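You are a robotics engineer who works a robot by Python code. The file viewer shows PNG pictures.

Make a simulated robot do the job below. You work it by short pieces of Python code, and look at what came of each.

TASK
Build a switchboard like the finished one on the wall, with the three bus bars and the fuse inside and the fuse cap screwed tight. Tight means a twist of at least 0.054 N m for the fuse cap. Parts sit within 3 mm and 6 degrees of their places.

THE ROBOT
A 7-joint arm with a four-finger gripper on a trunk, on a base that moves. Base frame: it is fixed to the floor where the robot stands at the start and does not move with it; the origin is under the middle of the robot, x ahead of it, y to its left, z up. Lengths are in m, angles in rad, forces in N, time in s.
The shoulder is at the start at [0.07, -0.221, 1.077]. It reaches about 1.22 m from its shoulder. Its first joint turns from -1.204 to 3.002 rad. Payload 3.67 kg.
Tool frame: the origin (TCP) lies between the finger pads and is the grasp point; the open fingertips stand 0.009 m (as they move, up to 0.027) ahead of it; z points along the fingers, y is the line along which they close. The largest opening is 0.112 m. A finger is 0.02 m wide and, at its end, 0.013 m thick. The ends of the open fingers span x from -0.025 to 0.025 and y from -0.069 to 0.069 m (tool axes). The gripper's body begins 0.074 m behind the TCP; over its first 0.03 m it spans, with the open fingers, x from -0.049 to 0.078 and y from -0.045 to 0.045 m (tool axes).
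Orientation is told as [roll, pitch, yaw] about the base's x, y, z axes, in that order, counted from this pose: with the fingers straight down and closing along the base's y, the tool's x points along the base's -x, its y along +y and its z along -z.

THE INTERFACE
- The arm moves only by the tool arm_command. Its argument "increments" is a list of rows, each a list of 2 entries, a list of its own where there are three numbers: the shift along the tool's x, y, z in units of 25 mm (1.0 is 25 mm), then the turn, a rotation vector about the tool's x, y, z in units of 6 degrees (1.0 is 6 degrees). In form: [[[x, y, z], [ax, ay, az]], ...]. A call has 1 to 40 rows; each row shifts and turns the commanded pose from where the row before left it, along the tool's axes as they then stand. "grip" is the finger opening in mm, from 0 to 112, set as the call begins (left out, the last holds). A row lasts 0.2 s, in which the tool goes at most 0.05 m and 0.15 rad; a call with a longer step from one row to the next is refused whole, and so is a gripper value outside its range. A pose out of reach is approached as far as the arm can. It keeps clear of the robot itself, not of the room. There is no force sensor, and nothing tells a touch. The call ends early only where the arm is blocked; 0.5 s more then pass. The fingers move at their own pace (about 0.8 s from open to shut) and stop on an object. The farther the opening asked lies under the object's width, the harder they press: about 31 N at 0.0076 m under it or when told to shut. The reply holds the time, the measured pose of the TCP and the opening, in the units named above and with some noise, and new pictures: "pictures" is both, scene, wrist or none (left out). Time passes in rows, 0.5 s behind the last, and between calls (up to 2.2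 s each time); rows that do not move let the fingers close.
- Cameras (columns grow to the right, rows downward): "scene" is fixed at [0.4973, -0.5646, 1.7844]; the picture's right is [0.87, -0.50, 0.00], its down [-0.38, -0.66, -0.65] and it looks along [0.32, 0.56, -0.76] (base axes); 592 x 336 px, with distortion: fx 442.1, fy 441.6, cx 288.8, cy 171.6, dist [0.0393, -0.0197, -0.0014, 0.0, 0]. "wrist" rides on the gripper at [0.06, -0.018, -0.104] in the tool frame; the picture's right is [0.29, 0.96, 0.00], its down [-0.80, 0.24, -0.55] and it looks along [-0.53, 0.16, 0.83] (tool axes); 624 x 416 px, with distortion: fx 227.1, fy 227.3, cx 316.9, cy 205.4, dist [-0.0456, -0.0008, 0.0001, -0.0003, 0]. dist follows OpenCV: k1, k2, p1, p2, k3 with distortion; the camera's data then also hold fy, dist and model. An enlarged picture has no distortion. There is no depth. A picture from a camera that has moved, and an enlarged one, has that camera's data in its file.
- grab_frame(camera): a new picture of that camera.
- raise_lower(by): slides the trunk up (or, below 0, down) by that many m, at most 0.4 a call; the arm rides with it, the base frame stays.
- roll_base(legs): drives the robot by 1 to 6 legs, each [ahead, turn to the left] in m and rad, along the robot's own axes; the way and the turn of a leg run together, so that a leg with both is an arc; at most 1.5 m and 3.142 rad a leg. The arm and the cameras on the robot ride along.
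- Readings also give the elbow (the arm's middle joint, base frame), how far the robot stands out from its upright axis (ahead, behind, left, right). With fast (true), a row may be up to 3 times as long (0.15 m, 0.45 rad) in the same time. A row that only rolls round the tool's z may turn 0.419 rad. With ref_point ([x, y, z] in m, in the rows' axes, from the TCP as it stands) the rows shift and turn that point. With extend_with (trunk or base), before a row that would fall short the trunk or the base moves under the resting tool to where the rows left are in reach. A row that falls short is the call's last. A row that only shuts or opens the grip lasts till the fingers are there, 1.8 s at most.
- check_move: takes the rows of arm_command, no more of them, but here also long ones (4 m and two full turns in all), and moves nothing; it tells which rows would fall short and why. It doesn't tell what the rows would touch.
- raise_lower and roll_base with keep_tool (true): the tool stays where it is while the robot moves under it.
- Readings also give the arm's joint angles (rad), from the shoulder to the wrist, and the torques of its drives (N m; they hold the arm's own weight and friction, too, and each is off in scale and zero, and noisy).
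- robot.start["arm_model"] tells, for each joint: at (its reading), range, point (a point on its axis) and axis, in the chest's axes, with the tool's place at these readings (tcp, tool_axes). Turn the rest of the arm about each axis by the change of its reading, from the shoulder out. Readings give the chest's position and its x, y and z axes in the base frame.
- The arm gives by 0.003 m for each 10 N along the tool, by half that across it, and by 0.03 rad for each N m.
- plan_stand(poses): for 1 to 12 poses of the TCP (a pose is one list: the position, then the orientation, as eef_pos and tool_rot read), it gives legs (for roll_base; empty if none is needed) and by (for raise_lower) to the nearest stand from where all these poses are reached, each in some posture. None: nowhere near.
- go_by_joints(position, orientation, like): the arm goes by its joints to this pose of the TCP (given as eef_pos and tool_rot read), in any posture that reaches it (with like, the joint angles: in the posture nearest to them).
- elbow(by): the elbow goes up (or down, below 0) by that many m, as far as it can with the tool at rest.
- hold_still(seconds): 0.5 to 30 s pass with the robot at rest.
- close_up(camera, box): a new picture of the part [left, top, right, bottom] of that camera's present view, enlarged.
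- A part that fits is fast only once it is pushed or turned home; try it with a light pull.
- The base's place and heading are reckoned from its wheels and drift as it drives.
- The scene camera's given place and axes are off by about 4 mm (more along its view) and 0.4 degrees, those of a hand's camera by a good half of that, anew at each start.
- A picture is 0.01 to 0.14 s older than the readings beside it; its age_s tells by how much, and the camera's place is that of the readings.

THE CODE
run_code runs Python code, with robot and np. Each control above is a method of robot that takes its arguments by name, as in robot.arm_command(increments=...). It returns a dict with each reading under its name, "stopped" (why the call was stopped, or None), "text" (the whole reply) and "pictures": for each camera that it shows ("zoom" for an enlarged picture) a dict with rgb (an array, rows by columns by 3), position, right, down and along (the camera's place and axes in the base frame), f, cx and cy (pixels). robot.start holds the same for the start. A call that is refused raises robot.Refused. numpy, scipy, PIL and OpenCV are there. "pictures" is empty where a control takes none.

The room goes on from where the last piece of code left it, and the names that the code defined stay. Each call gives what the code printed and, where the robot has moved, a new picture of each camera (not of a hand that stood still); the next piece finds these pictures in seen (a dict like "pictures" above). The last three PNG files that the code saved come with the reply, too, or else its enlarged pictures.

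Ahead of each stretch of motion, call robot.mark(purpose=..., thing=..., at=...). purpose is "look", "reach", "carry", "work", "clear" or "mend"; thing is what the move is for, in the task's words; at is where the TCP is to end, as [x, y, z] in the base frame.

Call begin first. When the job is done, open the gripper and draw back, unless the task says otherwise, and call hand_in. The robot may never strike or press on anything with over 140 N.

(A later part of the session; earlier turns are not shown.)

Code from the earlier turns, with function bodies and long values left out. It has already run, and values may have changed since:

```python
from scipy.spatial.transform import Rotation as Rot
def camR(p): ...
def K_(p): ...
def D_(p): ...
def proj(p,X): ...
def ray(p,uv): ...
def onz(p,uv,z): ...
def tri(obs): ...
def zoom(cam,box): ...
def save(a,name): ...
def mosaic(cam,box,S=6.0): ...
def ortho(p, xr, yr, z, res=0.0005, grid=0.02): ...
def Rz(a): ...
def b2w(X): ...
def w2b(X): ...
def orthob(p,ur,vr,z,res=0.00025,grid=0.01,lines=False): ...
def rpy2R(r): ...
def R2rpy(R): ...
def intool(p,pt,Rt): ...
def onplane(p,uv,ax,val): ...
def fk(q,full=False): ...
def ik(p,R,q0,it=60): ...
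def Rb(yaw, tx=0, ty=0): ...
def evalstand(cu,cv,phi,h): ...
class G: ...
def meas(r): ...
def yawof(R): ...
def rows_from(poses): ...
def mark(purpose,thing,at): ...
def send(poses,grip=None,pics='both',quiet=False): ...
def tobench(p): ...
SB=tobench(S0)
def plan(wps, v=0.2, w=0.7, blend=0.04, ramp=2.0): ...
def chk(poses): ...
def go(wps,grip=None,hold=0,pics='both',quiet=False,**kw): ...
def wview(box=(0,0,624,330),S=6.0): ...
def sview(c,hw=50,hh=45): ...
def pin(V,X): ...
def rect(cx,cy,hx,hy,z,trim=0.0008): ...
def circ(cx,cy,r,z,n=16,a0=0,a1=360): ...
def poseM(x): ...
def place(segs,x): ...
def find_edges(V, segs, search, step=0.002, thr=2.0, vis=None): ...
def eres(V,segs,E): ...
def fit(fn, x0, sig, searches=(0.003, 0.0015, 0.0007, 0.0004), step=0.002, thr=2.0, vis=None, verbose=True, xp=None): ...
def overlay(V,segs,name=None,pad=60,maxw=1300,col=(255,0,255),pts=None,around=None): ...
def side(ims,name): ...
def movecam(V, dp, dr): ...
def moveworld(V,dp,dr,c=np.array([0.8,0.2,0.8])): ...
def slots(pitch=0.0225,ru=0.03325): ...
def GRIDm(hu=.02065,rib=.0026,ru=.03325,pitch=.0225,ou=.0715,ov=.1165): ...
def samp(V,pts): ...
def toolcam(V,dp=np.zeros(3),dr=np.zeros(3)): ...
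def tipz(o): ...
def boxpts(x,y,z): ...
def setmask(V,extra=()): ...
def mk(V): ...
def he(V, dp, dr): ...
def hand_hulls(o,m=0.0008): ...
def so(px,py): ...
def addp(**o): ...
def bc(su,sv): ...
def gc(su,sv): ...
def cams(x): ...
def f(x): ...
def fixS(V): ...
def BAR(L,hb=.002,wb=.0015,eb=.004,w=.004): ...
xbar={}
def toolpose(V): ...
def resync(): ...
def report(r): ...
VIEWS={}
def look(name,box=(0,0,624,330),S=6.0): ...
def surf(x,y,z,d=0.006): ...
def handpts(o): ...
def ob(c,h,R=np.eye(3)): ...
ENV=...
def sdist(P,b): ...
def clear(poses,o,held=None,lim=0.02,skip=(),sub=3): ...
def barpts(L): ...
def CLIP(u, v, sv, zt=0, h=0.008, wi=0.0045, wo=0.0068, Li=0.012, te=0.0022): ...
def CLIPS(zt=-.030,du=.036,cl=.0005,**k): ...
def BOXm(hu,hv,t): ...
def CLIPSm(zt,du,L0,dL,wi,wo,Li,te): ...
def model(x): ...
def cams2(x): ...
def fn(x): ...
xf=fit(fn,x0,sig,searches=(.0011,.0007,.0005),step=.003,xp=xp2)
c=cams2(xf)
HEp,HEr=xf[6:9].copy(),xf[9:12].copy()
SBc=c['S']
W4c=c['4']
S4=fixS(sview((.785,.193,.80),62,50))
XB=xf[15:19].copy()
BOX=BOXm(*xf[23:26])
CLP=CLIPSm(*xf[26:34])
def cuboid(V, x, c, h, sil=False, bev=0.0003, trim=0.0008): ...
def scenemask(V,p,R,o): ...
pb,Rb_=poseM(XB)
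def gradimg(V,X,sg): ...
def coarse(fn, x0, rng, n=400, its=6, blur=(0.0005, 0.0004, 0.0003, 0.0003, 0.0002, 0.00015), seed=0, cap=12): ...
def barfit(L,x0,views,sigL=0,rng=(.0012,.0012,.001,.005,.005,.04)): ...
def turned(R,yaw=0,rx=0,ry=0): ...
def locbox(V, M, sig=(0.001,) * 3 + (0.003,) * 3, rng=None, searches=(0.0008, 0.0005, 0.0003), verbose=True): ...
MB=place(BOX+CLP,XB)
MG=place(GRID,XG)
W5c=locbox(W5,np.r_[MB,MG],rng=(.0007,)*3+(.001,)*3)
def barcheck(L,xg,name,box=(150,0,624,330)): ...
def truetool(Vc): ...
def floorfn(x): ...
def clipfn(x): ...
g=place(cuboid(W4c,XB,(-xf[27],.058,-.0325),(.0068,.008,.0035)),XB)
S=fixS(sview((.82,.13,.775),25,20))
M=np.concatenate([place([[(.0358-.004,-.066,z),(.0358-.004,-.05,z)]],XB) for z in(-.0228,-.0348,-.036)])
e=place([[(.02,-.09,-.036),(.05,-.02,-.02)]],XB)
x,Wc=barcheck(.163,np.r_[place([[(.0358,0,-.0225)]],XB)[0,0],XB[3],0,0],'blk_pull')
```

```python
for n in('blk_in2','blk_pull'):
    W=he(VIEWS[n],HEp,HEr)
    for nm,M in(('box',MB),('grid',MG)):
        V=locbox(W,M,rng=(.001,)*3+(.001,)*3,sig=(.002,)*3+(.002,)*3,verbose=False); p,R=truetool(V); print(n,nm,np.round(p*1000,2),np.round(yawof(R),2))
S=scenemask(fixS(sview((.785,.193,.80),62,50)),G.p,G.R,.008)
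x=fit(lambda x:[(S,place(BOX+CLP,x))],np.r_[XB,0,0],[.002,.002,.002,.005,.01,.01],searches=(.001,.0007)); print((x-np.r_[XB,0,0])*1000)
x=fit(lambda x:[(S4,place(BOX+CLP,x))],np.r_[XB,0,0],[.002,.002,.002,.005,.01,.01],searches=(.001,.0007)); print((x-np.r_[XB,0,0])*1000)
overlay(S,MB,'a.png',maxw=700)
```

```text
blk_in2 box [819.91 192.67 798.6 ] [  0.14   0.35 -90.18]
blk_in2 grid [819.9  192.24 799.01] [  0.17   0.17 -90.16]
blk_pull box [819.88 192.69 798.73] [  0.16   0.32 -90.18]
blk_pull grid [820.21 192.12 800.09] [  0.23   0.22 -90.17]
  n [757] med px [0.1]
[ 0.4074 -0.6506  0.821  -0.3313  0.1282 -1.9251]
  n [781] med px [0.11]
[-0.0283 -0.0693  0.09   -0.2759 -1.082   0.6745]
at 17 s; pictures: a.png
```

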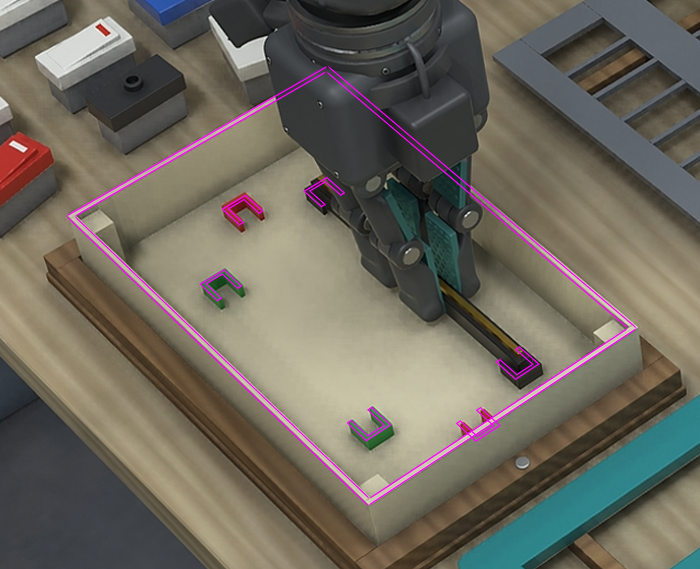

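```python
G.p=G.p+[.0015,.0010,-.0005]; G.R=turned(G.R,np.radians(.05),np.radians(.2),np.radians(-.1))
W2c=c['2']
for n,L,x0 in(('red',.198,[.979,.4405,.7722,np.radians(1.2),0,0]),('green',.128,[1.0695,.411,.7722,np.radians(-.6),0,0])):
    x,o=barfit(L,np.array(x0),[W2c,SBc],sigL=.001,rng=(.0012,.0012,.0005,.008,.0005,.0005)); xbar[n]=x; print(n,x*1000,np.degrees(x[3]))
    if n=='red': im=[overlay(*o[0],maxw=700),overlay(*o[1],maxw=600,pad=15)]
side(im+[overlay(*o[0],maxw=700),overlay(*o[1],maxw=500,pad=15)],'a.png')
x=xbar['green']; T=np.r_[x[:2],.7898]; Rg=Rb(-90+np.degrees(x[3]))
wps=[((G.p[0],G.p[1],.865),G.R,.15),((.95,.385,.875),Rg),((T[0],T[1],.84),Rg),(T,Rg,.09)]
ps=plan(wps,blend=[.03,.08,.025]); clear(ps,.022,lim=.03); chk(ps)
```

```text
n [275, 282] med px [0.16, 0.17]
red [980.3334 442.1745 772.068   20.3475  -0.3155  -0.067  199.4169   1.3075   2.9999   2.2352] 1.165824050095837
  n [155, 180] med px [0.05, 0.09]
green [1069.8669  412.7996  770.239   -14.2416   -3.9703   -0.0128  127.3443    1.4713    3.1997    2.2436] -0.8159856238848232
clearance {'hand:table': (3.0, 15), 'hand:boxF': (8.0, 0), 'hand:wall': (20.1, 13), 'hand:sboard': (17.5, 15)} of 16
every row is in reach
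at 17 s; pictures: scene, wrist, a.png
```

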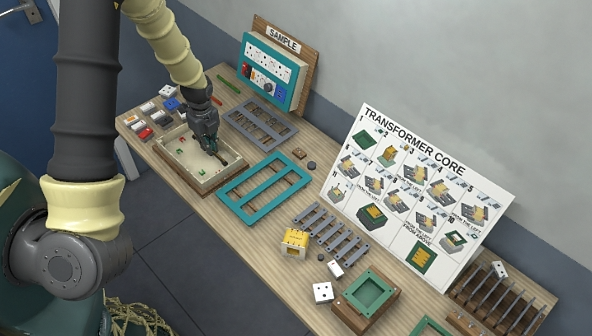

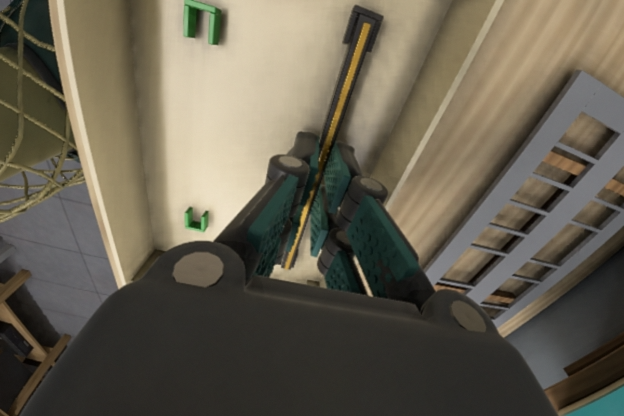

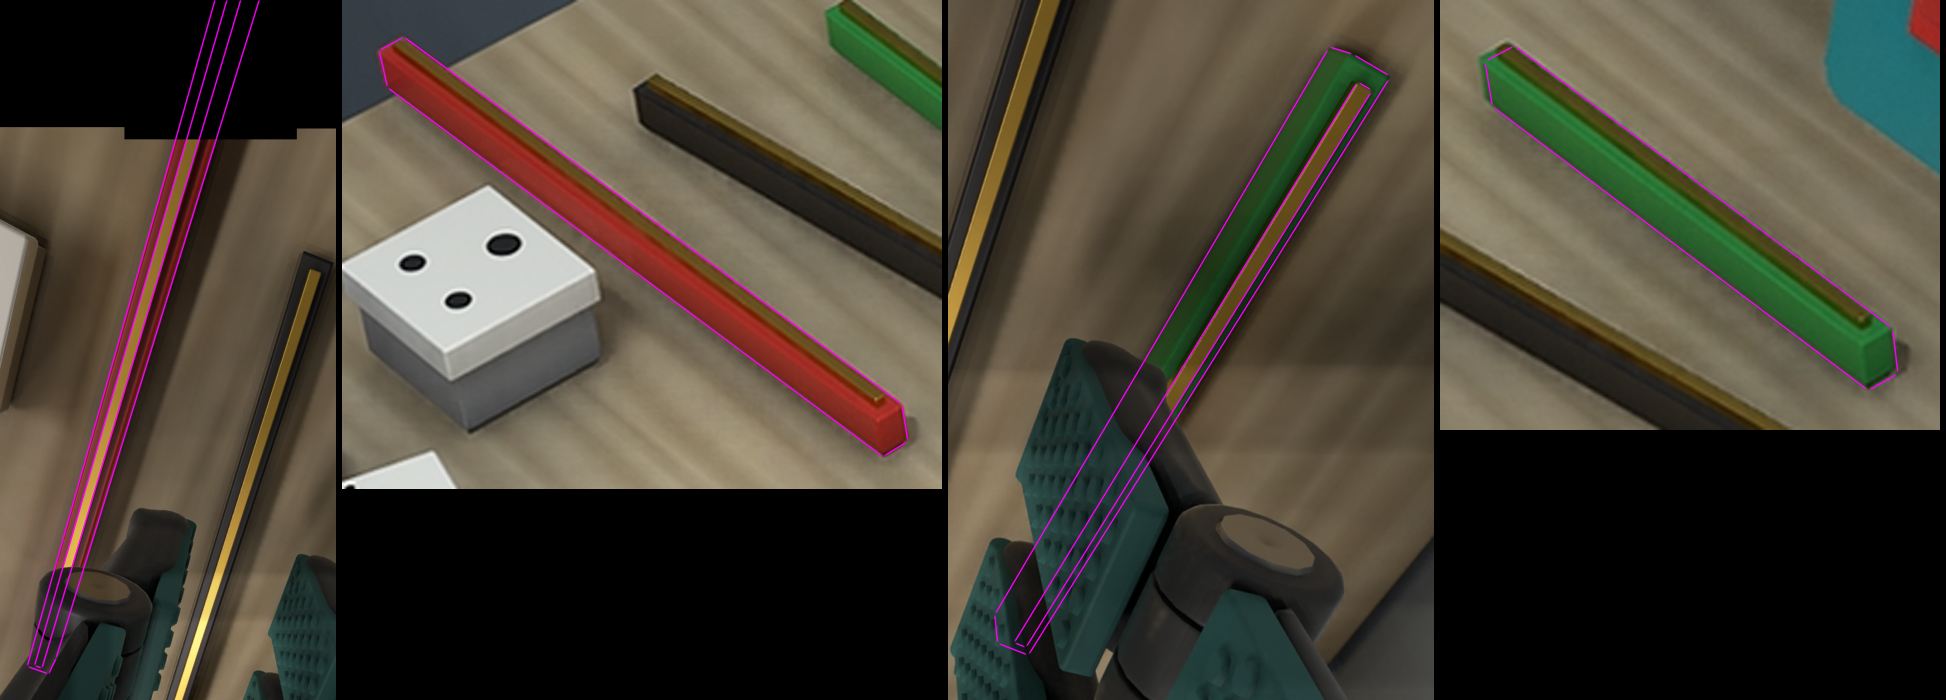

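```python
T=np.array([1.0692,.4122,.7898]); Rg=Rb(-90.7)
mark('clear','black bus bar',G.p+[0,0,.06])
send([(G.p+[0,0,-.0012],G.R)],pics='none',quiet=True)
send([(G.p,G.R)],grip=20,pics='none',quiet=True)
mark('reach','green bus bar',T)
wps=[((G.p[0],G.p[1],.865),G.R,.15),((.95,.385,.875),Rg),((T[0],T[1],.84),Rg),(T,Rg,.09)]
go(wps,blend=[.03,.08,.025],pics='none')
r=send([(G.p,G.R)],grip=0,pics='none')
assert 0.006<r['opening']<0.0095
H=np.r_[place([[(-.0358,0,0)]],XB)[0,0,:2],.8078]; Rp=Rb(-90+np.degrees(XB[3]))
wps=[((1.064,.412,.835),G.R,0.15),((.93,.38,.875),Rp),((H[0],H[1],.87),Rp),(H,Rp,0.12)]
ps=plan(wps,blend=[.025,.08,.03]); o=clear(ps,.008,barpts(.129)); assert min(v[0] for v in o.values())>0.002
mark('carry','green bus bar',H); r=send(ps)
def barcheck(L,u,zt,name,box=(100,0,540,330),M=None,sigL=0):
    W=look(name,box); Wc=locbox(W,MB if M is None else M,rng=(.001,)*3+(.001,)*3,sig=(.002,)*3+(.002,)*3); p,R=truetool(Wc)
    S=scenemask(fixS(sview((.785,.193,.80),62,50)),p,R,G.r['opening'])
    Sc=locbox(S,MB,sig=(.001,.001,.0003,.001,.001,.003),searches=(.001,.0007))
    x,o=barfit(L,np.r_[p+R@[0,-.0008,.0174],XB[3],0,0],[Wc,Sc],rng=(.001,.0013,.001,.005,.005,.004),sigL=sigL)
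    print('tool-cmd',np.round((p-G.p)*1000,2),np.round(np.degrees(Rot.from_matrix(R@G.R.T).as_rotvec()),2))
    print('bar top in box frame',Rb_.T@(x[:3]-pb)*1000,'yaw',np.degrees(x[3]-XB[3]),'tilt',np.degrees(x[4:6]),'in tool',R.T@(x[:3]-p)*1000,'L',x[6])
    side([overlay(o[0][0],np.r_[o[0][1],MB],around=o[0][1],maxw=900),overlay(o[1][0],np.r_[o[1][1],MB],around=o[1][1],maxw=900,pad=25)],'a.png'); return x,Wc
x,Wc=barcheck(.1285,-.0358,-.014,'grn_h',sigL=.0007)
```

```text
t 21.6 stop None p [1069.5  411.3  789.9] err [ 0.3 -0.9  0.1] rot err [-0.   -0.06  0.05] open 20.4
  q [ 2.03 -0.14 -0.09  1.11  0.18 -0.92  2.13] tau [ 62.77   1.21  -2.3  -14.65   0.17   0.25  -0.05] chest z 1.0758
t 22.1 stop None p [1069.9  411.3  789.5] err [ 0.7 -0.9 -0.3] rot err [-0.   -0.06  0.05] open 8.2
  q [ 2.03 -0.14 -0.09  1.11  0.18 -0.93  2.13] tau [ 62.14   0.71  -3.02 -15.13   0.17  -0.01  -0.03] chest z 1.0758
clearance {'hand:table': (7.3, 0), 'hand:sboard': (17.0, 0), 'held:table': (3.0, 0), 'hand:boxN': (14.6, 15)} of 16
t 25.9 stop None p [747.1 193.7 808.3] err [-0.3  0.5  0.5] rot err [-0.   -0.06 -0.31] open 8.2
  q [ 2.53 -0.13  0.06  2.24  0.26 -0.29  2.02] tau [39.27  3.8  -2.24 -6.21  0.07  0.19 -0.09] chest z 1.0773
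  by cam: err [-0.63  0.4  -0.81] rot [ 0.09  0.07 -0.35]
  n [254] med px [1.09]
  cam shift [1.15 0.02 0.6 ] [-0.16 -0.03  0.13]
  n [695] med px [0.07]
  cam shift [-0.04  0.08  0.02] [ 0.01 -0.    0.  ]
  n [122, 49] med px [0.18, 0.11]
tool-cmd [ 0.5   0.42 -0.23] [-0.07  0.05 -0.23]
bar top in box frame [-36.2881   1.9598 -12.3678] yaw -0.2830548661154388 tilt [0.4106 0.1861] in tool [ 1.5515 -0.9804 15.5687] L 0.1283610266929925
at 26 s; pictures: scene, wrist, a.png
```

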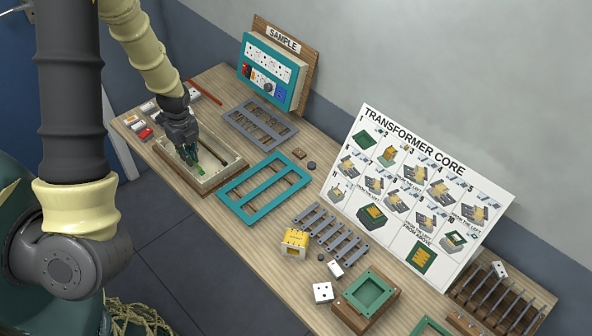

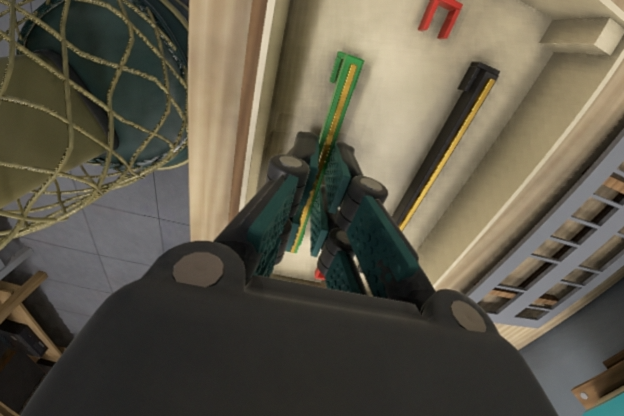

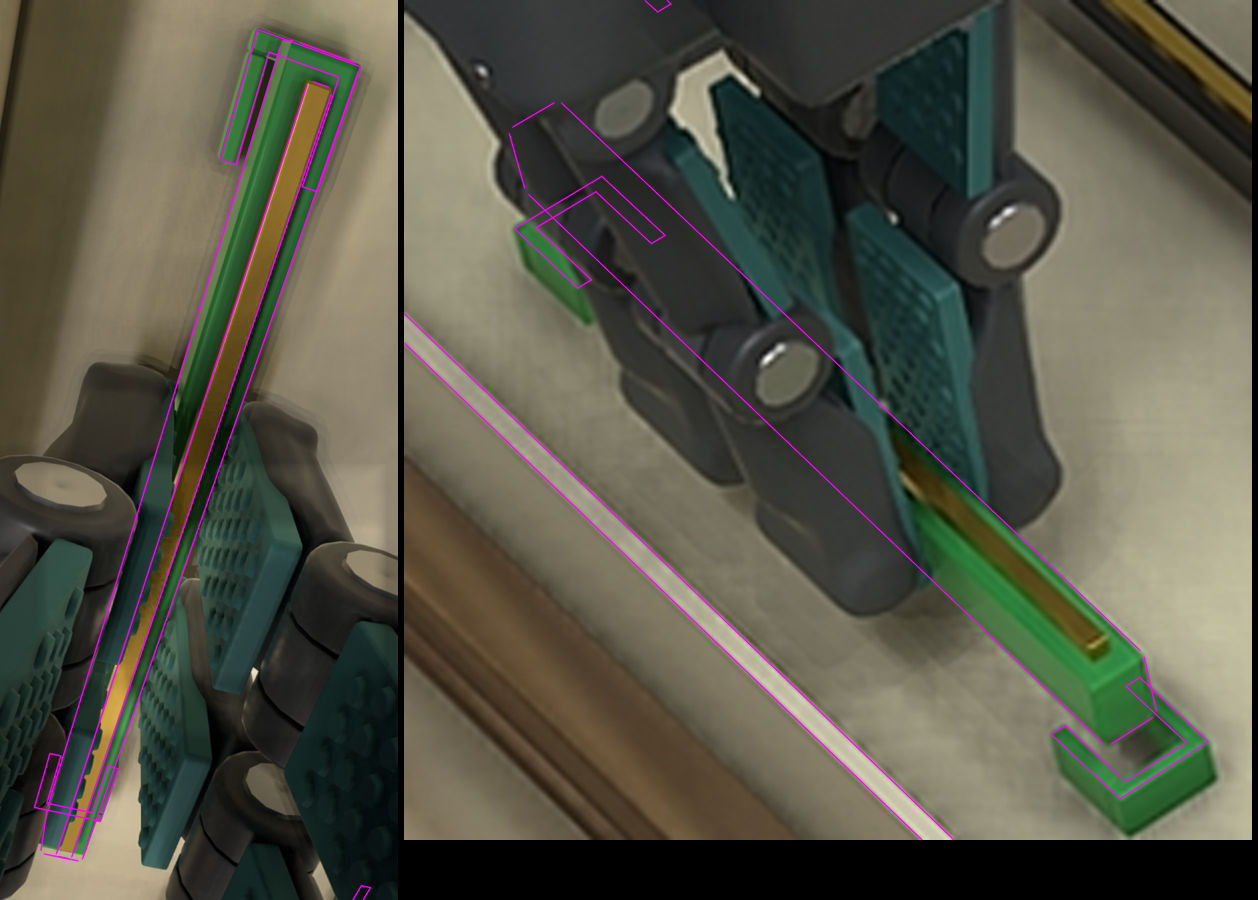

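```python
W=look('grn_h',(100,0,624,330)); Wc=locbox(W,np.r_[MB,MG],rng=(.001,)*3+(.001,)*3,sig=(.002,)*3+(.002,)*3); p,R=truetool(Wc)
print('tool-cmd',np.round((p-G.p)*1000,2),np.round(np.degrees(Rot.from_matrix(R@G.R.T).as_rotvec()),2))
S=scenemask(fixS(sview((.785,.193,.80),62,50)),p,R,G.r['opening']); Sc=locbox(S,MB,sig=(.001,.001,.0003,.001,.001,.003),searches=(.001,.0007))
x,o=barfit(.1287,np.r_[p+R@[0.001,-.0008,.0168],XB[3],0,0],[Wc,Sc],rng=(.001,.0013,.001,.005,.005,.004))
print('bar top in box frame',Rb_.T@(x[:3]-pb)*1000,'yaw',np.degrees(x[3]-XB[3]),'tilt',np.degrees(x[4:6]),'in tool',R.T@(x[:3]-p)*1000,'L',x[6])
overlay(Wc,np.r_[MB,MG,o[0][1]],'a.png',maxw=1800)
```

```text
n [1134] med px [0.26]
  cam shift [1.13 0.04 0.64] [-0.14  0.06 -0.01]
tool-cmd [ 0.53  0.54 -0.03] [-0.05  0.13 -0.36]
  n [694] med px [0.06]
  cam shift [-0.04  0.08  0.02] [ 0.01 -0.    0.  ]
  n [124, 51] med px [0.4, 0.12]
bar top in box frame [-36.3017   1.8794 -11.7529] yaw -0.42751823731356536 tilt [0.5972 0.3626] in tool [ 1.3471 -1.0049 15.1486] L 0.1287
at 26 s; pictures: a.png
```

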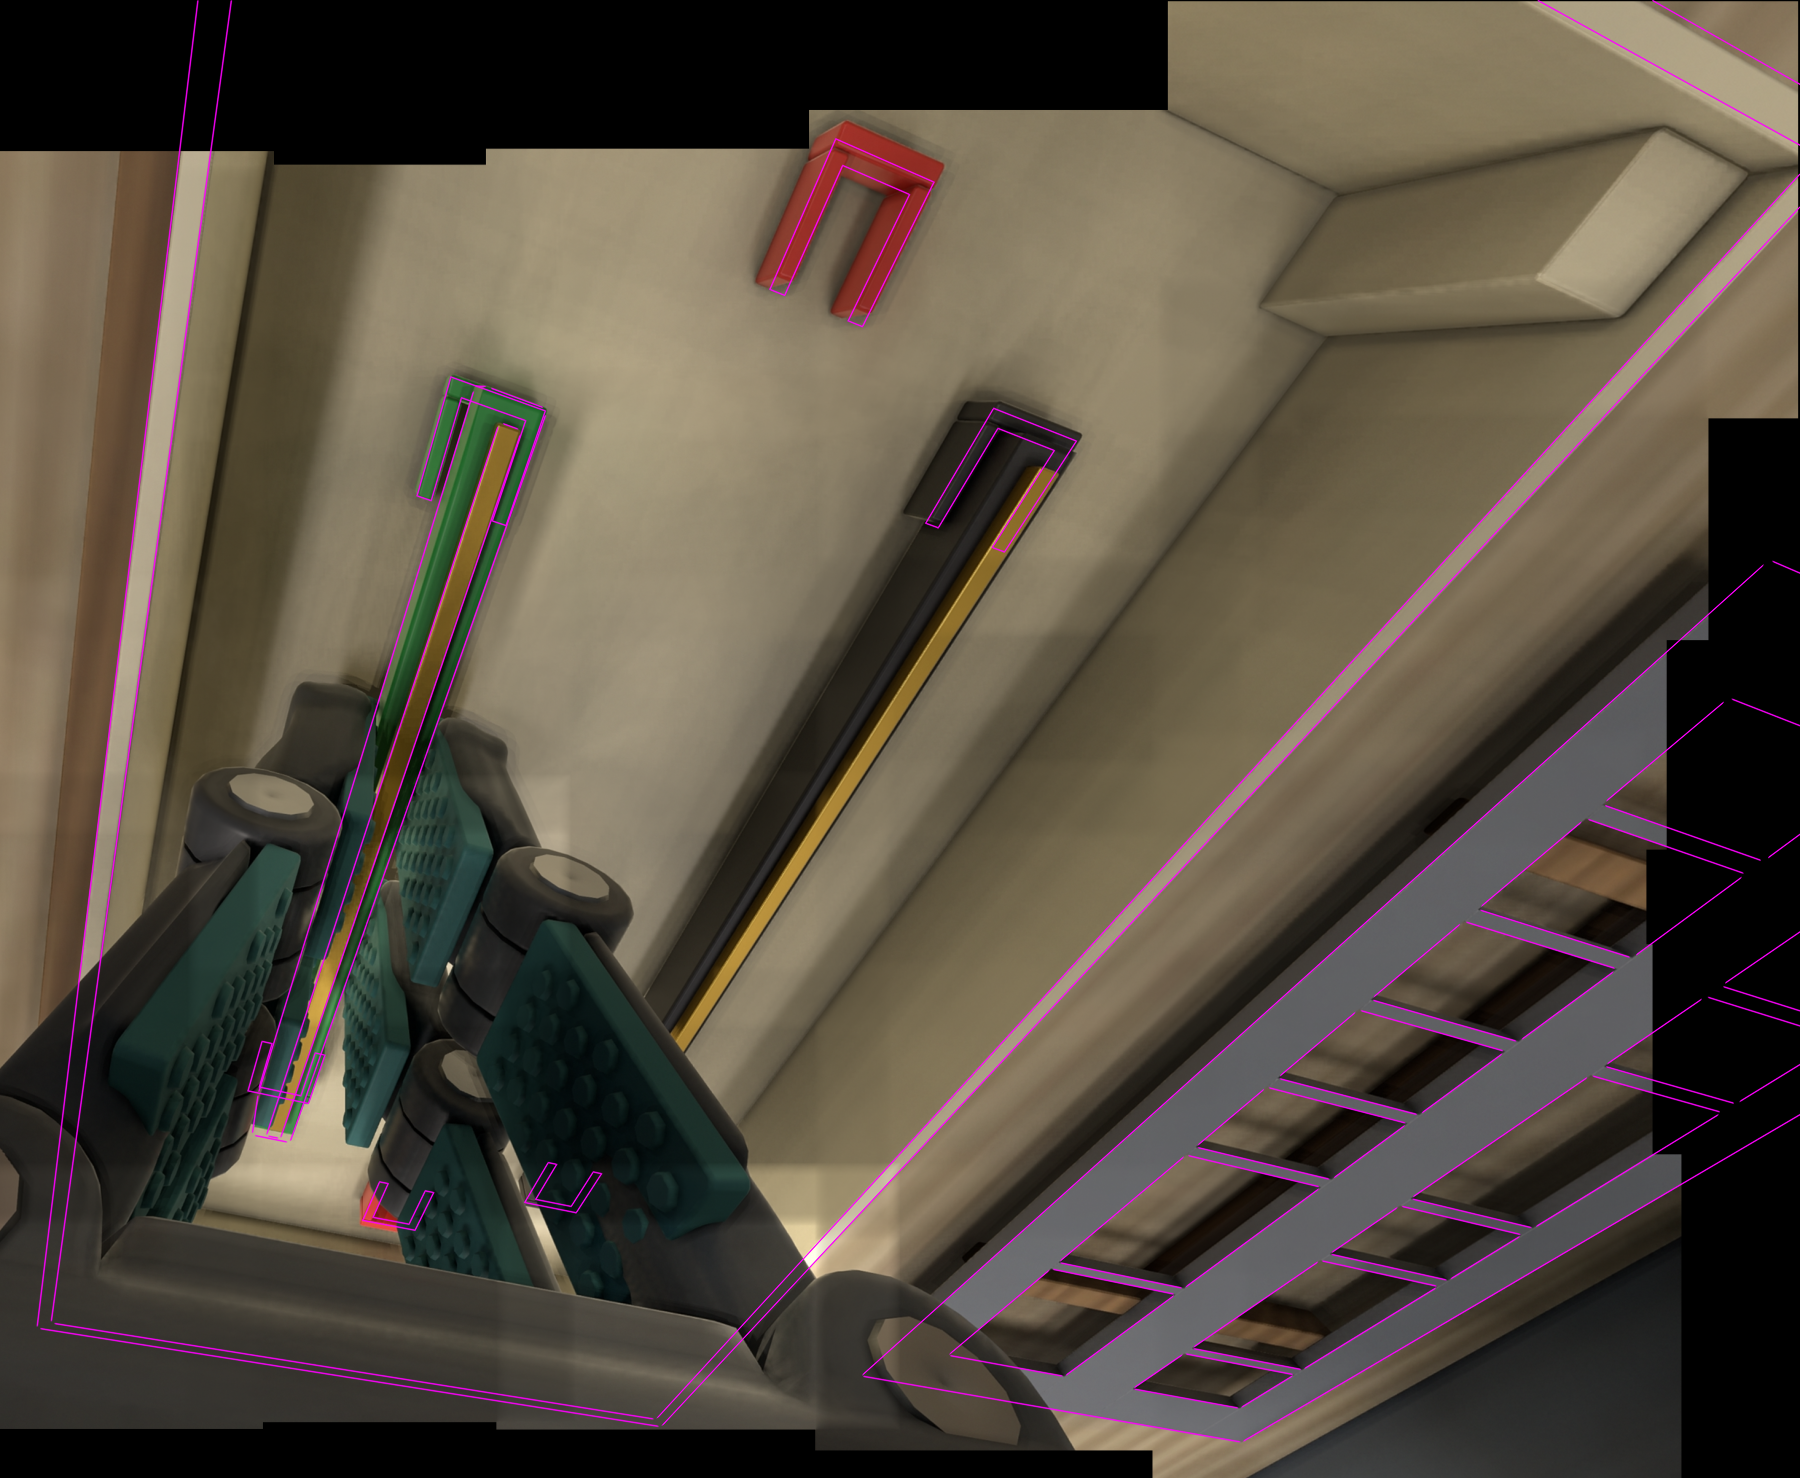

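```python
CV=np.array([.0822,-.0822,.1003,-.1003,.0647,-.0647]); CU=np.array([.0358,.0358,0,0,-.0358,-.0358]); SV=[1,-1]*3
def clipm(i,x): return CLIP(x[0],x[1],SV[i],x[2],wi=.0046,wo=.00675,Li=.0122,te=.002)
CX=[]
for i in range(6):
    Vs=[SBc,c['0'],c['1'],c['2']]+([W4c] if i>=4 else [])+([Wc] if i==2 else [])
    fn=lambda x:[(V,place(clipm(i,x),XB)) for V in Vs]
    y=coarse(fn,[CU[i],CV[i],-.029],[.0003,.0006,.0003]); y=fit(fn,y,[.001,.001,.0005],searches=(.0006,.0004),step=.001); print(i,y*1000); CX.append(y)
CLP=sum([clipm(i,CX[i]) for i in range(6)],[]); MB=place(BOX+CLP,XB)
ims=[overlay(V,MB,around=place(clipm(i,CX[i]),XB),pad=20,maxw=330) for V,i in((W4c,4),(W4c,5),(Wc,4),(Wc,2),(SBc,5),(SBc,4))]; side(ims,'a.png')
```

```text
n [74, 0, 0, 61] med px [0.3, None, None, 0.34]
0 [ 35.7589  82.7313 -29.0299]
  n [75, 78, 76, 75] med px [0.28, 0.41, 0.3, 0.51]
1 [ 35.7943 -82.7241 -28.9554]
  n [75, 0, 0, 6, 78] med px [0.57, None, None, 0.43, 0.45]
2 [  0.342  100.5911 -29.077 ]
  n [45, 75, 75, 68] med px [0.48, 0.32, 0.28, 0.39]
3 [  -0.0163 -100.8641  -29.0346]
  n [78, 74, 78, 78, 78] med px [0.25, 0.3, 0.31, 0.82, 0.89]
4 [-35.8475  64.4752 -29.0165]
  n [74, 68, 78, 59, 33] med px [0.19, 0.32, 0.3, 0.49, 1.51]
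5 [-35.8509 -64.7894 -29.0782]
at 26 s; pictures: a.png
```

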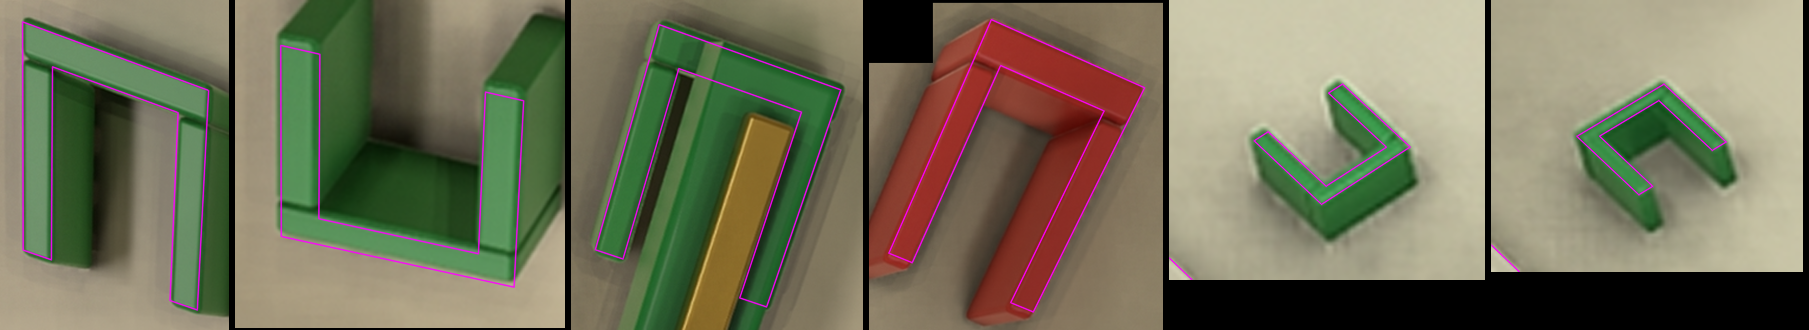

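```python
Wc=locbox(W,np.r_[MB,MG],rng=(.001,)*3+(.001,)*3,sig=(.002,)*3+(.002,)*3); p,R=truetool(Wc)
x,o=barfit(.128,np.r_[p+R@[0.001,-.0008,.0165],XB[3]-.005,0,0],[Wc,Sc],rng=(.001,.0013,.001,.005,.005,.004))
e=Rb_.T@(x[:3]-pb); print(e*1000,np.degrees(x[3]-XB[3]),np.degrees(x[4:6]),R.T@(x[:3]-p)*1000)
assert abs(e[0]+.0363)<.0005 and abs(e[1]-.0019)<.0006
def seatbar(x,u,press=.006):
    d=place([[(u,-.0001,-.023)]],XB)[0,0]-x[:3]; Rn=turned(G.R,XB[3]-x[3]); print('d',d*1000)
    a=G.p+np.r_[d[:2],d[2]+.0085]; b=G.p+d+[0,0,-press]; zs=G.p[2]+d[2]
    ps=[(a,Rn),(a,Rn)]; n=4; ps+=[(a+(b-a)*t,Rn) for t in(.25,.55,.85,1)]
    send(ps); return zs
mark('work','green bus bar',G.p+[0,0,-.011]); zs=seatbar(x,-.03585)
x,Wc=barcheck(.128,-.0358,-.023,'grn_in',box=(100,0,624,330),M=np.r_[MB,MG])
```

```text
n [1144] med px [0.26]
  cam shift [1.13 0.04 0.63] [-0.14  0.06 -0.01]
  n [124, 51] med px [0.42, 0.09]
[-36.2734   2.236  -11.8777] -0.40963032516502845 [0.6856 0.3587] [ 1.6928 -0.9823 15.2614]
d [  0.4096  -2.3384 -11.1223]
t 27.3 stop None p [747.6 190.9 796.8] err [-0.3  0.1  6.1] rot err [-0.   -0.11 -0.26] open 8.2
  q [ 2.51 -0.13  0.06  2.24  0.26 -0.27  2.01] tau [27.57  2.12 -1.22 -4.22  0.28  0.59 -0.07] chest z 1.0768
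  by cam: err [-0.68  1.29  7.1 ] rot [ 0.06 -0.13 -0.33]
  n [1028] med px [0.28]
  cam shift [ 1.03 -0.55 -0.31] [-0.11  0.17  0.06]
  n [695] med px [0.08]
  cam shift [0.05 0.04 0.04] [ 0.01  0.   -0.03]
  n [125, 42] med px [0.6, 0.26]
tool-cmd [0.41 0.64 7.21] [-0.05  0.03 -0.28]
bar top in box frame [-35.9189   0.3176 -22.2321] yaw -0.03891999846271136 tilt [-0.1179  0.11  ] in tool [ 2.0295 -0.9375 15.7505] L 0.128
at 27 s; pictures: scene, wrist, a.png
```

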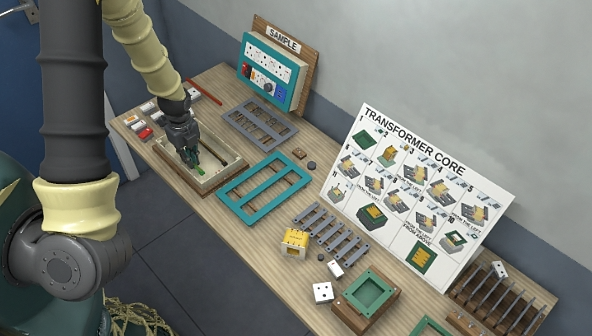

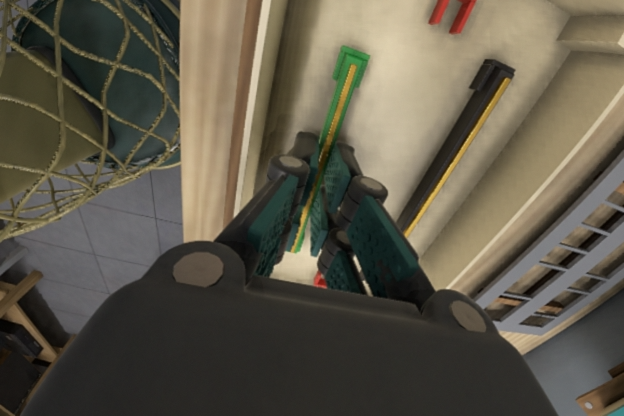

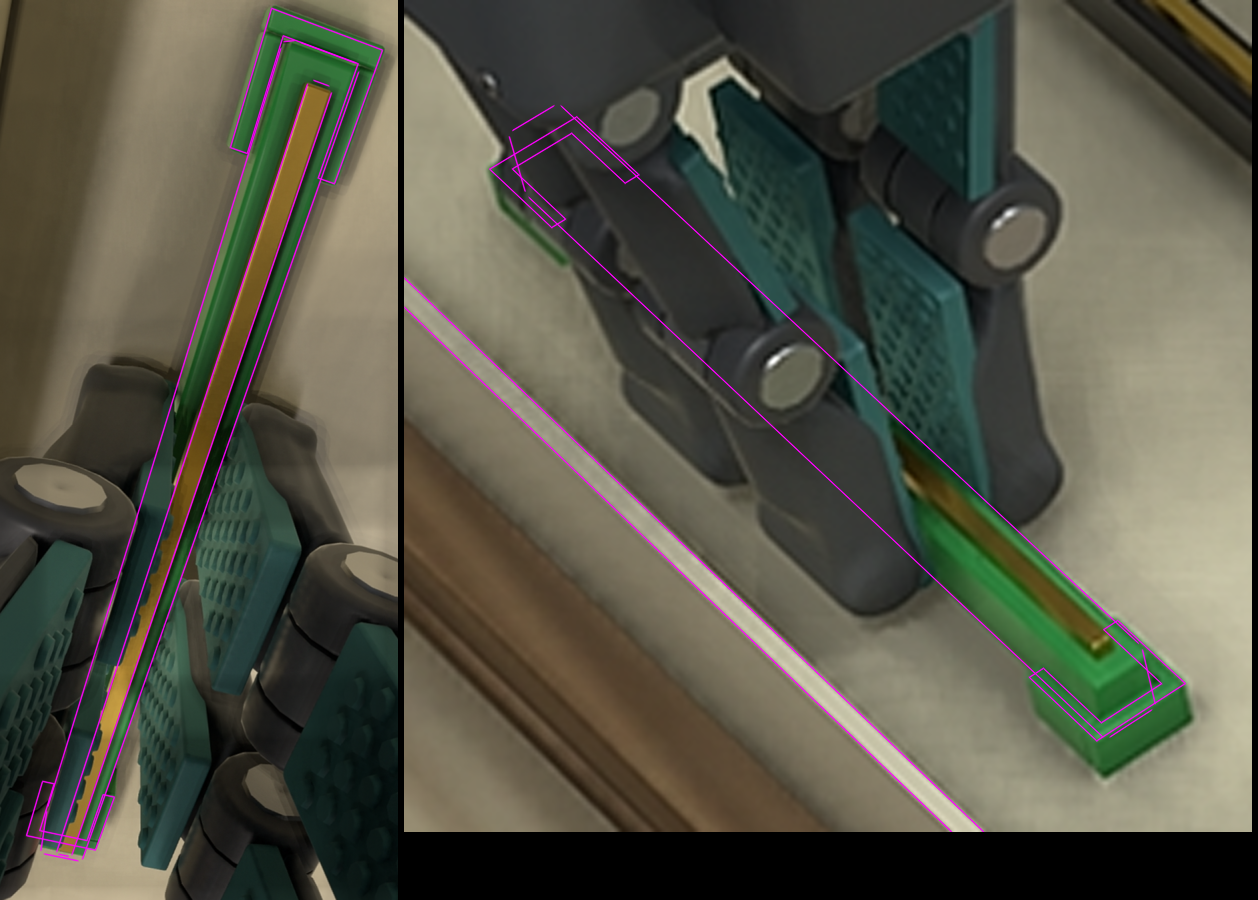

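```python
def boxnow(M=None,verbose=True):
    S=scenemask(fixS(sview((.785,.193,.80),62,50)),G.p,G.R,G.r['opening']); M=BOX+CLP if M is None else M
    x=fit(lambda x:[(S,place(M,x))],np.r_[XB,0,0],[.001,.001,.002,.005,.005,.005],searches=(.0012,.0008,.0006),verbose=verbose)
    print('box moved',np.round((x-np.r_[XB,0,0])*1000,2)); return x,S
go([(G.p+[0,0,.0072+.0016],G.R,0.04)],hold=0)
xx,S=boxnow()
W=look('grn_pull',(100,0,624,330))
for n in('grn_in','grn_pull'):
    for nm,M in(('box',MB),('grid',MG)):
        V=locbox(he(VIEWS[n],HEp,HEr),M,rng=(.001,)*3+(.001,)*3,sig=(.002,)*3+(.002,)*3,verbose=False); p,R=truetool(V); print(n,nm,np.round(p*1000,2),np.round(yawof(R),2))
overlay(S,MB,'a.png',maxw=500)
```

```text
t 28.2 stop None p [748.9 190.9 797.6] err [ 1.1  0.1 -1.9] rot err [ 0.06  0.23 -0.26] open 8.2
  q [ 2.52 -0.13  0.06  2.24  0.26 -0.28  2.  ] tau [40.13  3.16 -2.11 -6.83  0.13  0.22 -0.13] chest z 1.0761
  by cam: err [ 0.01  0.09 -1.59] rot [ 0.03  0.27 -0.27]
  n [691] med px [0.08]
box moved [ 0.51  0.29  0.42  0.54 -0.28  5.57]
grn_in box [748.26 191.49 797.78] [  0.05  -0.09 -90.2 ]
grn_in grid [748.05 191.26 798.01] [ -0.03  -0.01 -90.16]
grn_pull box [748.33 191.37 798.63] [ -0.28  -0.04 -90.12]
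grn_pull grid [748.3  191.29 799.12] [ -0.27  -0.04 -90.14]
at 28 s; pictures: scene, wrist, a.png
```

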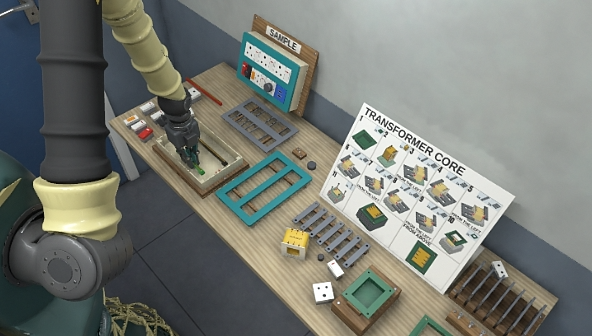

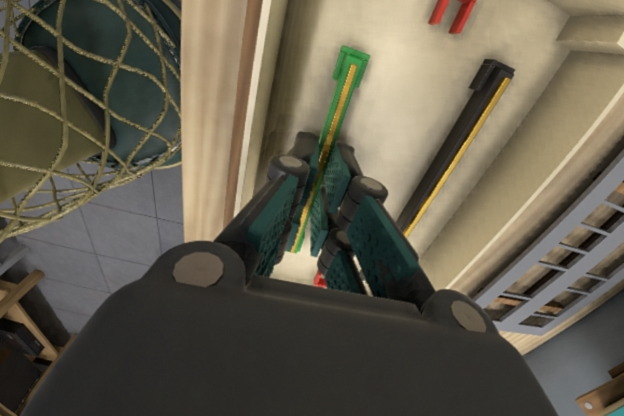

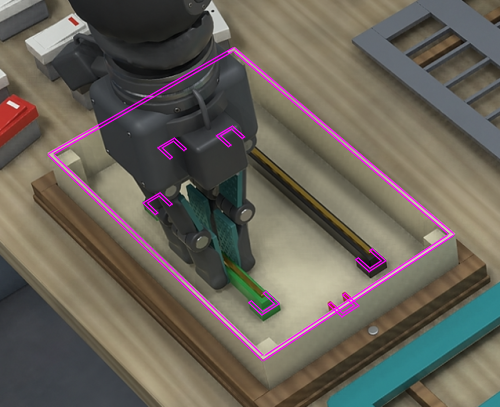

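```python
MD=dict(hl=.0222,hw1=.011,hw2=.0222,t=.009,bl=.020,bw1=.0092,bw2=.0204,hb=.020)
def modsegs(V,x,n,body=True,D=None,top_only=False):
    D=D or MD; hw=D['hw%d'%n]
    s=cuboid(V,x,(0,0,-D['t']/2),(D['hl'],hw,D['t']/2))
    if top_only: return [e for e in s if min(e[0][2],e[1][2])>-.001]
    if body:
        p,R=poseM(x); e=R.T@(V['position']-p)
        for g in cuboid(V,x,(0,0,-D['t']-D['hb']/2),(D['bl'],D['bw%d'%n],D['hb']/2)):
            if min(g[0][2],g[1][2])>-D['t']-.002: continue
            # keep only what the flange does not hide
            T=np.linspace(0,1,25)[:,None]; P=g[0]*(1-T)+g[1]*T; ok=np.ones(25,bool)
            for z in(-D['t'],0):
                Q=P+(e-P)*((z-P[:,2])/(e[2]-P[:,2]))[:,None]; ok&=(np.abs(Q[:,0])>D['hl']+.0006)|(np.abs(Q[:,1])>hw+.0006)
            i=np.where(ok)[0]
            if len(i)>2 and i[-1]-i[0]==len(i)-1: s.append(P[[i[0],i[-1]]])
    return s
def frompx(px,py,z=.789): return onplane(SBc,so(px,py),2,z)[0]
def modinit(corners):  # ortho px: far-left, far-right, near-right, near-left
    P=np.array([frompx(*q) for q in corners]); d=(P[0]+P[1]-P[2]-P[3]); return np.r_[P.mean(0),np.arctan2(d[1],d[0])]
MODS={'sockA':(2,modinit([(347,100),(525,101),(526,277),(348,276)])),'sockB':(2,modinit([(44,341),(211,286),(268,452),(100,507)])),
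'usb':(2,modinit([(338,422),(514,427),(510,602),(335,598)])),'dim':(2,modinit([(632,367),(802,411),(759,582),(589,537)])),
'swA':(1,modinit([(206,696),(293,696),(293,872),(206,872)])),'swB':(1,modinit([(446,683),(533,682),(536,858),(448,859)])),'fh':(1,modinit([(611,675),(698,671),(707,847),(620,851)])),
'ind':(1,modinit([(296,988),(383,992),(375,1169),(288,1164)])),'swC':(1,modinit([(446,970),(533,971),(534,1148),(447,1147)])),'red':(1,modinit([(613,998),(699,980),(737,1152),(652,1171)]))}
def fromb(px,py): return onplane(SBc,pin(SB,[1.17-py*.0005,-.1-px*.0005,.787])[0][0],2,.789)[0]
def modinit2(corners):
    P=np.array([fromb(*q) for q in corners]); d=(P[0]+P[1]-P[2]-P[3]); return np.r_[P.mean(0),np.arctan2(d[1],d[0])]
MODS['swD']=(1,modinit2([(476,755),(485,712),(573,730),(564,773)])); MODS['sockC']=(2,modinit2([(627,867),(577,938),(505,888),(555,817)])); MODS['pin2']=(1,modinit2([(1034,144),(1061,111),(1132,164),(1105,198)]))
W3c=he(VIEWS['blk_grip'],HEp,HEr)
# sizes, from the best seen ones
names=['sockA','dim','usb','fh','sockC','swD']; x0=np.r_[np.concatenate([MODS[n][1] for n in names]),list(MD.values())]
def fn(x):
    D=dict(zip(MD,x[-8:])); o=[]
    for i,n in enumerate(names):
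        for V in([SBc,W2c] if i<4 else [SBc]):
            s0=np.array(modsegs(V,x0[4*i:4*i+4],MODS[n][0])); k=MODS[n][0]; body=s0[...,2].min(1)<-MD['t']-.002; s=s0.copy()
            s[~body]*=[D['hl']/MD['hl'],D['hw%d'%k]/MD['hw%d'%k],D['t']/MD['t']]; s[body]*=[D['bl']/MD['bl'],D['bw%d'%k]/MD['bw%d'%k],(D['t']+D['hb'])/(MD['t']+MD['hb'])]
            o.append((V,place(s,x[4*i:4*i+4])))
    return o
x=fit(fn,x0,np.r_[[.002,.002,.001,.02]*4,[.002,.002,.0002,.02]*2,[.001]*8],searches=(.0012,.0008,.0005,.0004),step=.003); print(x[:-8].reshape(-1,4)*1000); print(dict(zip(MD,np.round(x[-8:]*1000,2))))
o=fn(x); overlay(W2c,np.concatenate([s for V,s in o if V is W2c]),'a.png',maxw=1400,pad=20); side([overlay(SBc,np.concatenate([s for V,s in o[:8] if V is SBc]),maxw=800,pad=20),overlay(SBc,np.concatenate([s for V,s in o[8:]]),maxw=800,pad=20)],'b.png'); xm=x
```

```text
n [129, 101, 122, 124, 119, 58, 87, 87, 107, 91] med px [0.54, 0.65, 0.34, 0.74, 0.38, 0.46, 0.4, 0.4, 0.3, 0.45]
[[  931.2374   437.8734   788.6073    -7.1476]
 [  860.1683   373.6483   788.602   -260.5171]
 [  850.8221   441.2514   788.6857   -29.1699]
 [  788.7706   383.205    788.6462    51.9461]
 [  728.4831  -382.8135   789.0107 -2178.5594]
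 [  795.0921  -361.8611   789.0001  1352.9227]]
{'hl': np.float64(21.91), 'hw1': np.float64(10.92), 'hw2': np.float64(21.87), 't': np.float64(10.09), 'bl': np.float64(20.06), 'bw1': np.float64(9.4), 'bw2': np.float64(20.43), 'hb': np.float64(17.87)}
at 28 s; pictures: a.png, b.png
```

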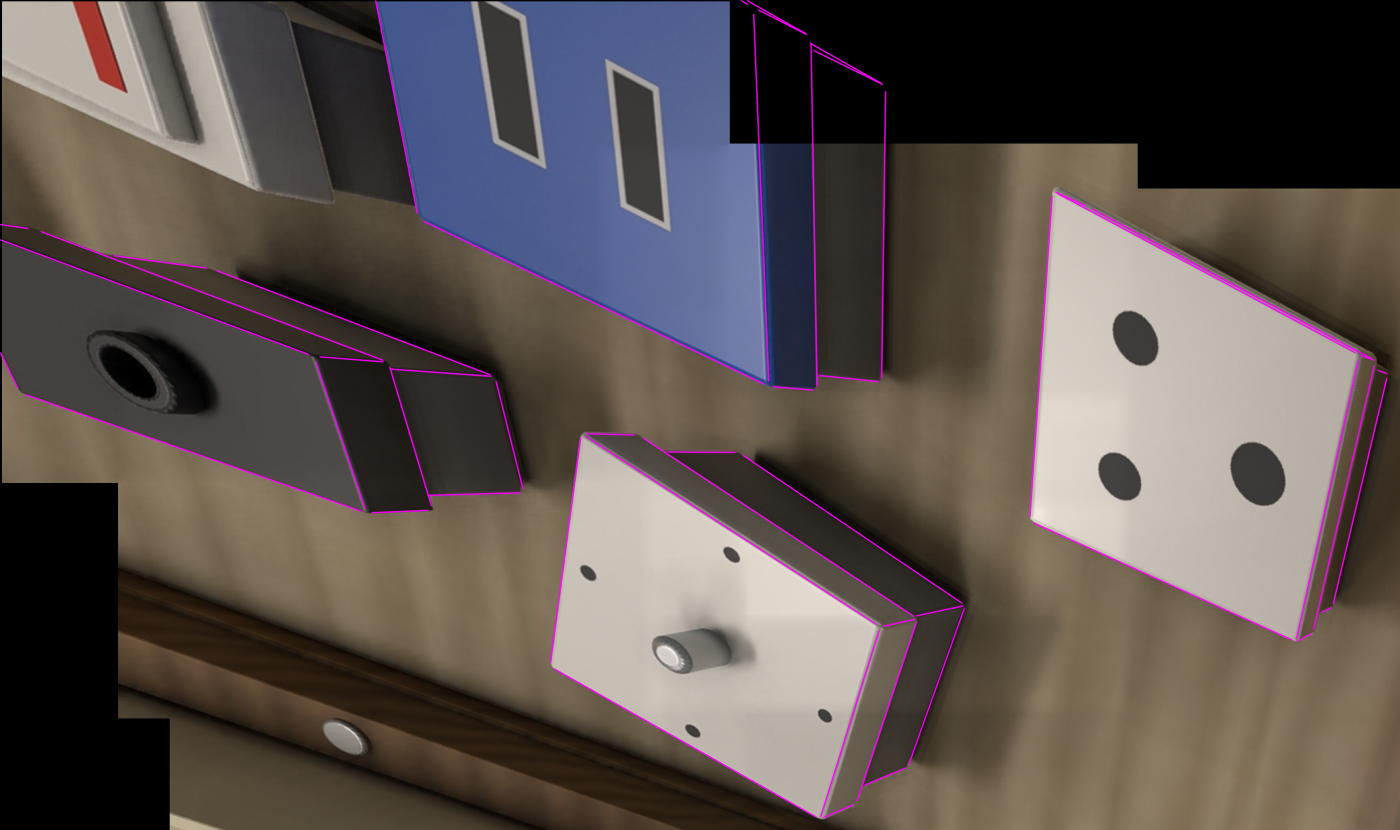

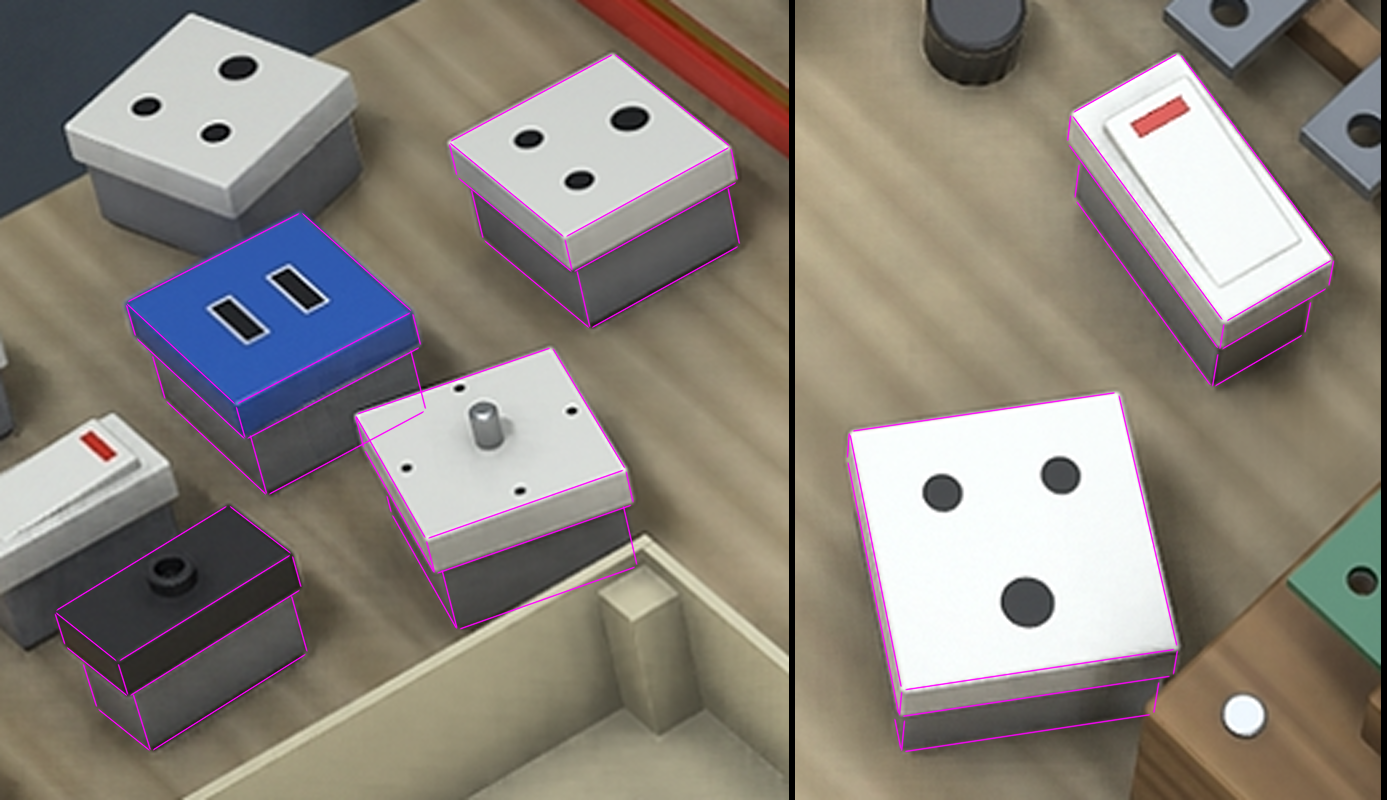

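```python
MD=dict(hl=.02195,hw1=.0109,hw2=.02195,t=.010,bl=.020,bw1=.0093,bw2=.0205,hb=.018); ZT=.7606; ZM=ZT+.028
def modfit(views,n,x0,sig,rng=None,body=True,searches=(.0008,.0005,.0003),verbose=True,step=.0015):
    E=[np.array(modsegs(V,x0,n,body)) for V in views]; fn=lambda x:[(V,place(s,x)) for V,s in zip(views,E)]
    x=np.array(x0,float)
    if rng is not None: x=coarse(fn,x,rng)
    x=fit(fn,x,sig,searches=searches,xp=x0,verbose=verbose,step=step); return x,fn(x)
for n,(k,x0) in MODS.items():
    x0=x0.copy(); x0[2]=ZM
    x,o=modfit([SBc],k,x0,[.002,.002,0,.03],searches=(.001,.0007,.0005),verbose=False); MODS[n]=(k,x); print(n,np.round(x[:2]*1000,1),round(np.degrees(x[3]),1))
    ENV[n]=ob((x[0],x[1],ZT+.014+.001),(.022,.011*k,.015),Rz(x[3]))
x=xbar['red']; T=np.r_[x[:2],.7898]; Rg=Rb(-90+np.degrees(x[3]))
mark('clear','green bus bar',G.p+[0,0,.06])
send([(G.p+[0,0,-.0016],G.R)],pics='none',quiet=True)
send([(G.p,G.R)],grip=16,pics='none',quiet=True)
wps=[((G.p[0],G.p[1],.86),G.R,.15),((T[0]-.01,T[1]-.01,.865),Rg),((T[0],T[1],.83),Rg),(T,Rg,.09)]
ps=plan(wps,blend=[.03,.04,.01]); o=clear(ps,.016); assert min(v[0] for v in o.values())>0.002
mark('reach','red bus bar',T); send(ps,pics='none')
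r=send([(G.p,G.R)],grip=0,pics='none')
assert 0.006<r['opening']<0.0095
H=np.r_[XB[:2],.8078]; Rp=Rb(-90+np.degrees(XB[3]))
wps=[((T[0],T[1],.85),G.R,0.15),((.90,.35,.872),Rp),((H[0],H[1],.868),Rp),(H,Rp,0.12)]
ps=plan(wps,blend=[.02,.08,.02]); o=clear(ps,.008,barpts(.2)); assert min(v[0] for v in o.values())>0.002
mark('carry','red bus bar',H); r=send(ps)
xx,S=boxnow()
x,Wc=barcheck(.2,0,-.014,'red_h',box=(100,0,624,330),M=np.r_[MB,MG])
```

```text
sockA [931.2 438. ] -0.6
sockB [880.  508.4] 18.7
usb [850.9 441.3] -1.7
dim [860.1 373.6] -14.8
swA [783.4 485.6] -1.1
swB [786.7 425.5] 0.2
fh [788.8 383. ] 2.9
ind [710.2 464.6] -3.1
swC [714.8 426.1] 0.1
red [710.9 379.7] 12.7
swD [ 795.2 -361.9] 77.5
sockC [ 728.7 -382.8] -124.8
pin2 [1085.9 -640.8] 53.3
clearance {'hand:table': (3.3, 14), 'hand:boxN': (11.0, 0), 'hand:sockA': (1.6, 14)} of 15
Traceback (most recent call last):
  File "code45", line 17, in <module>
    ps=plan(wps,blend=[.03,.04,.01]); o=clear(ps,.016); assert min(v[0] for v in o.values())>0.002
                                                               ^^^^^^^^^^^^^^^^^^^^^^^^^^^^^^^^^^^
AssertionError
at 29 s; pictures: scene, wrist
```

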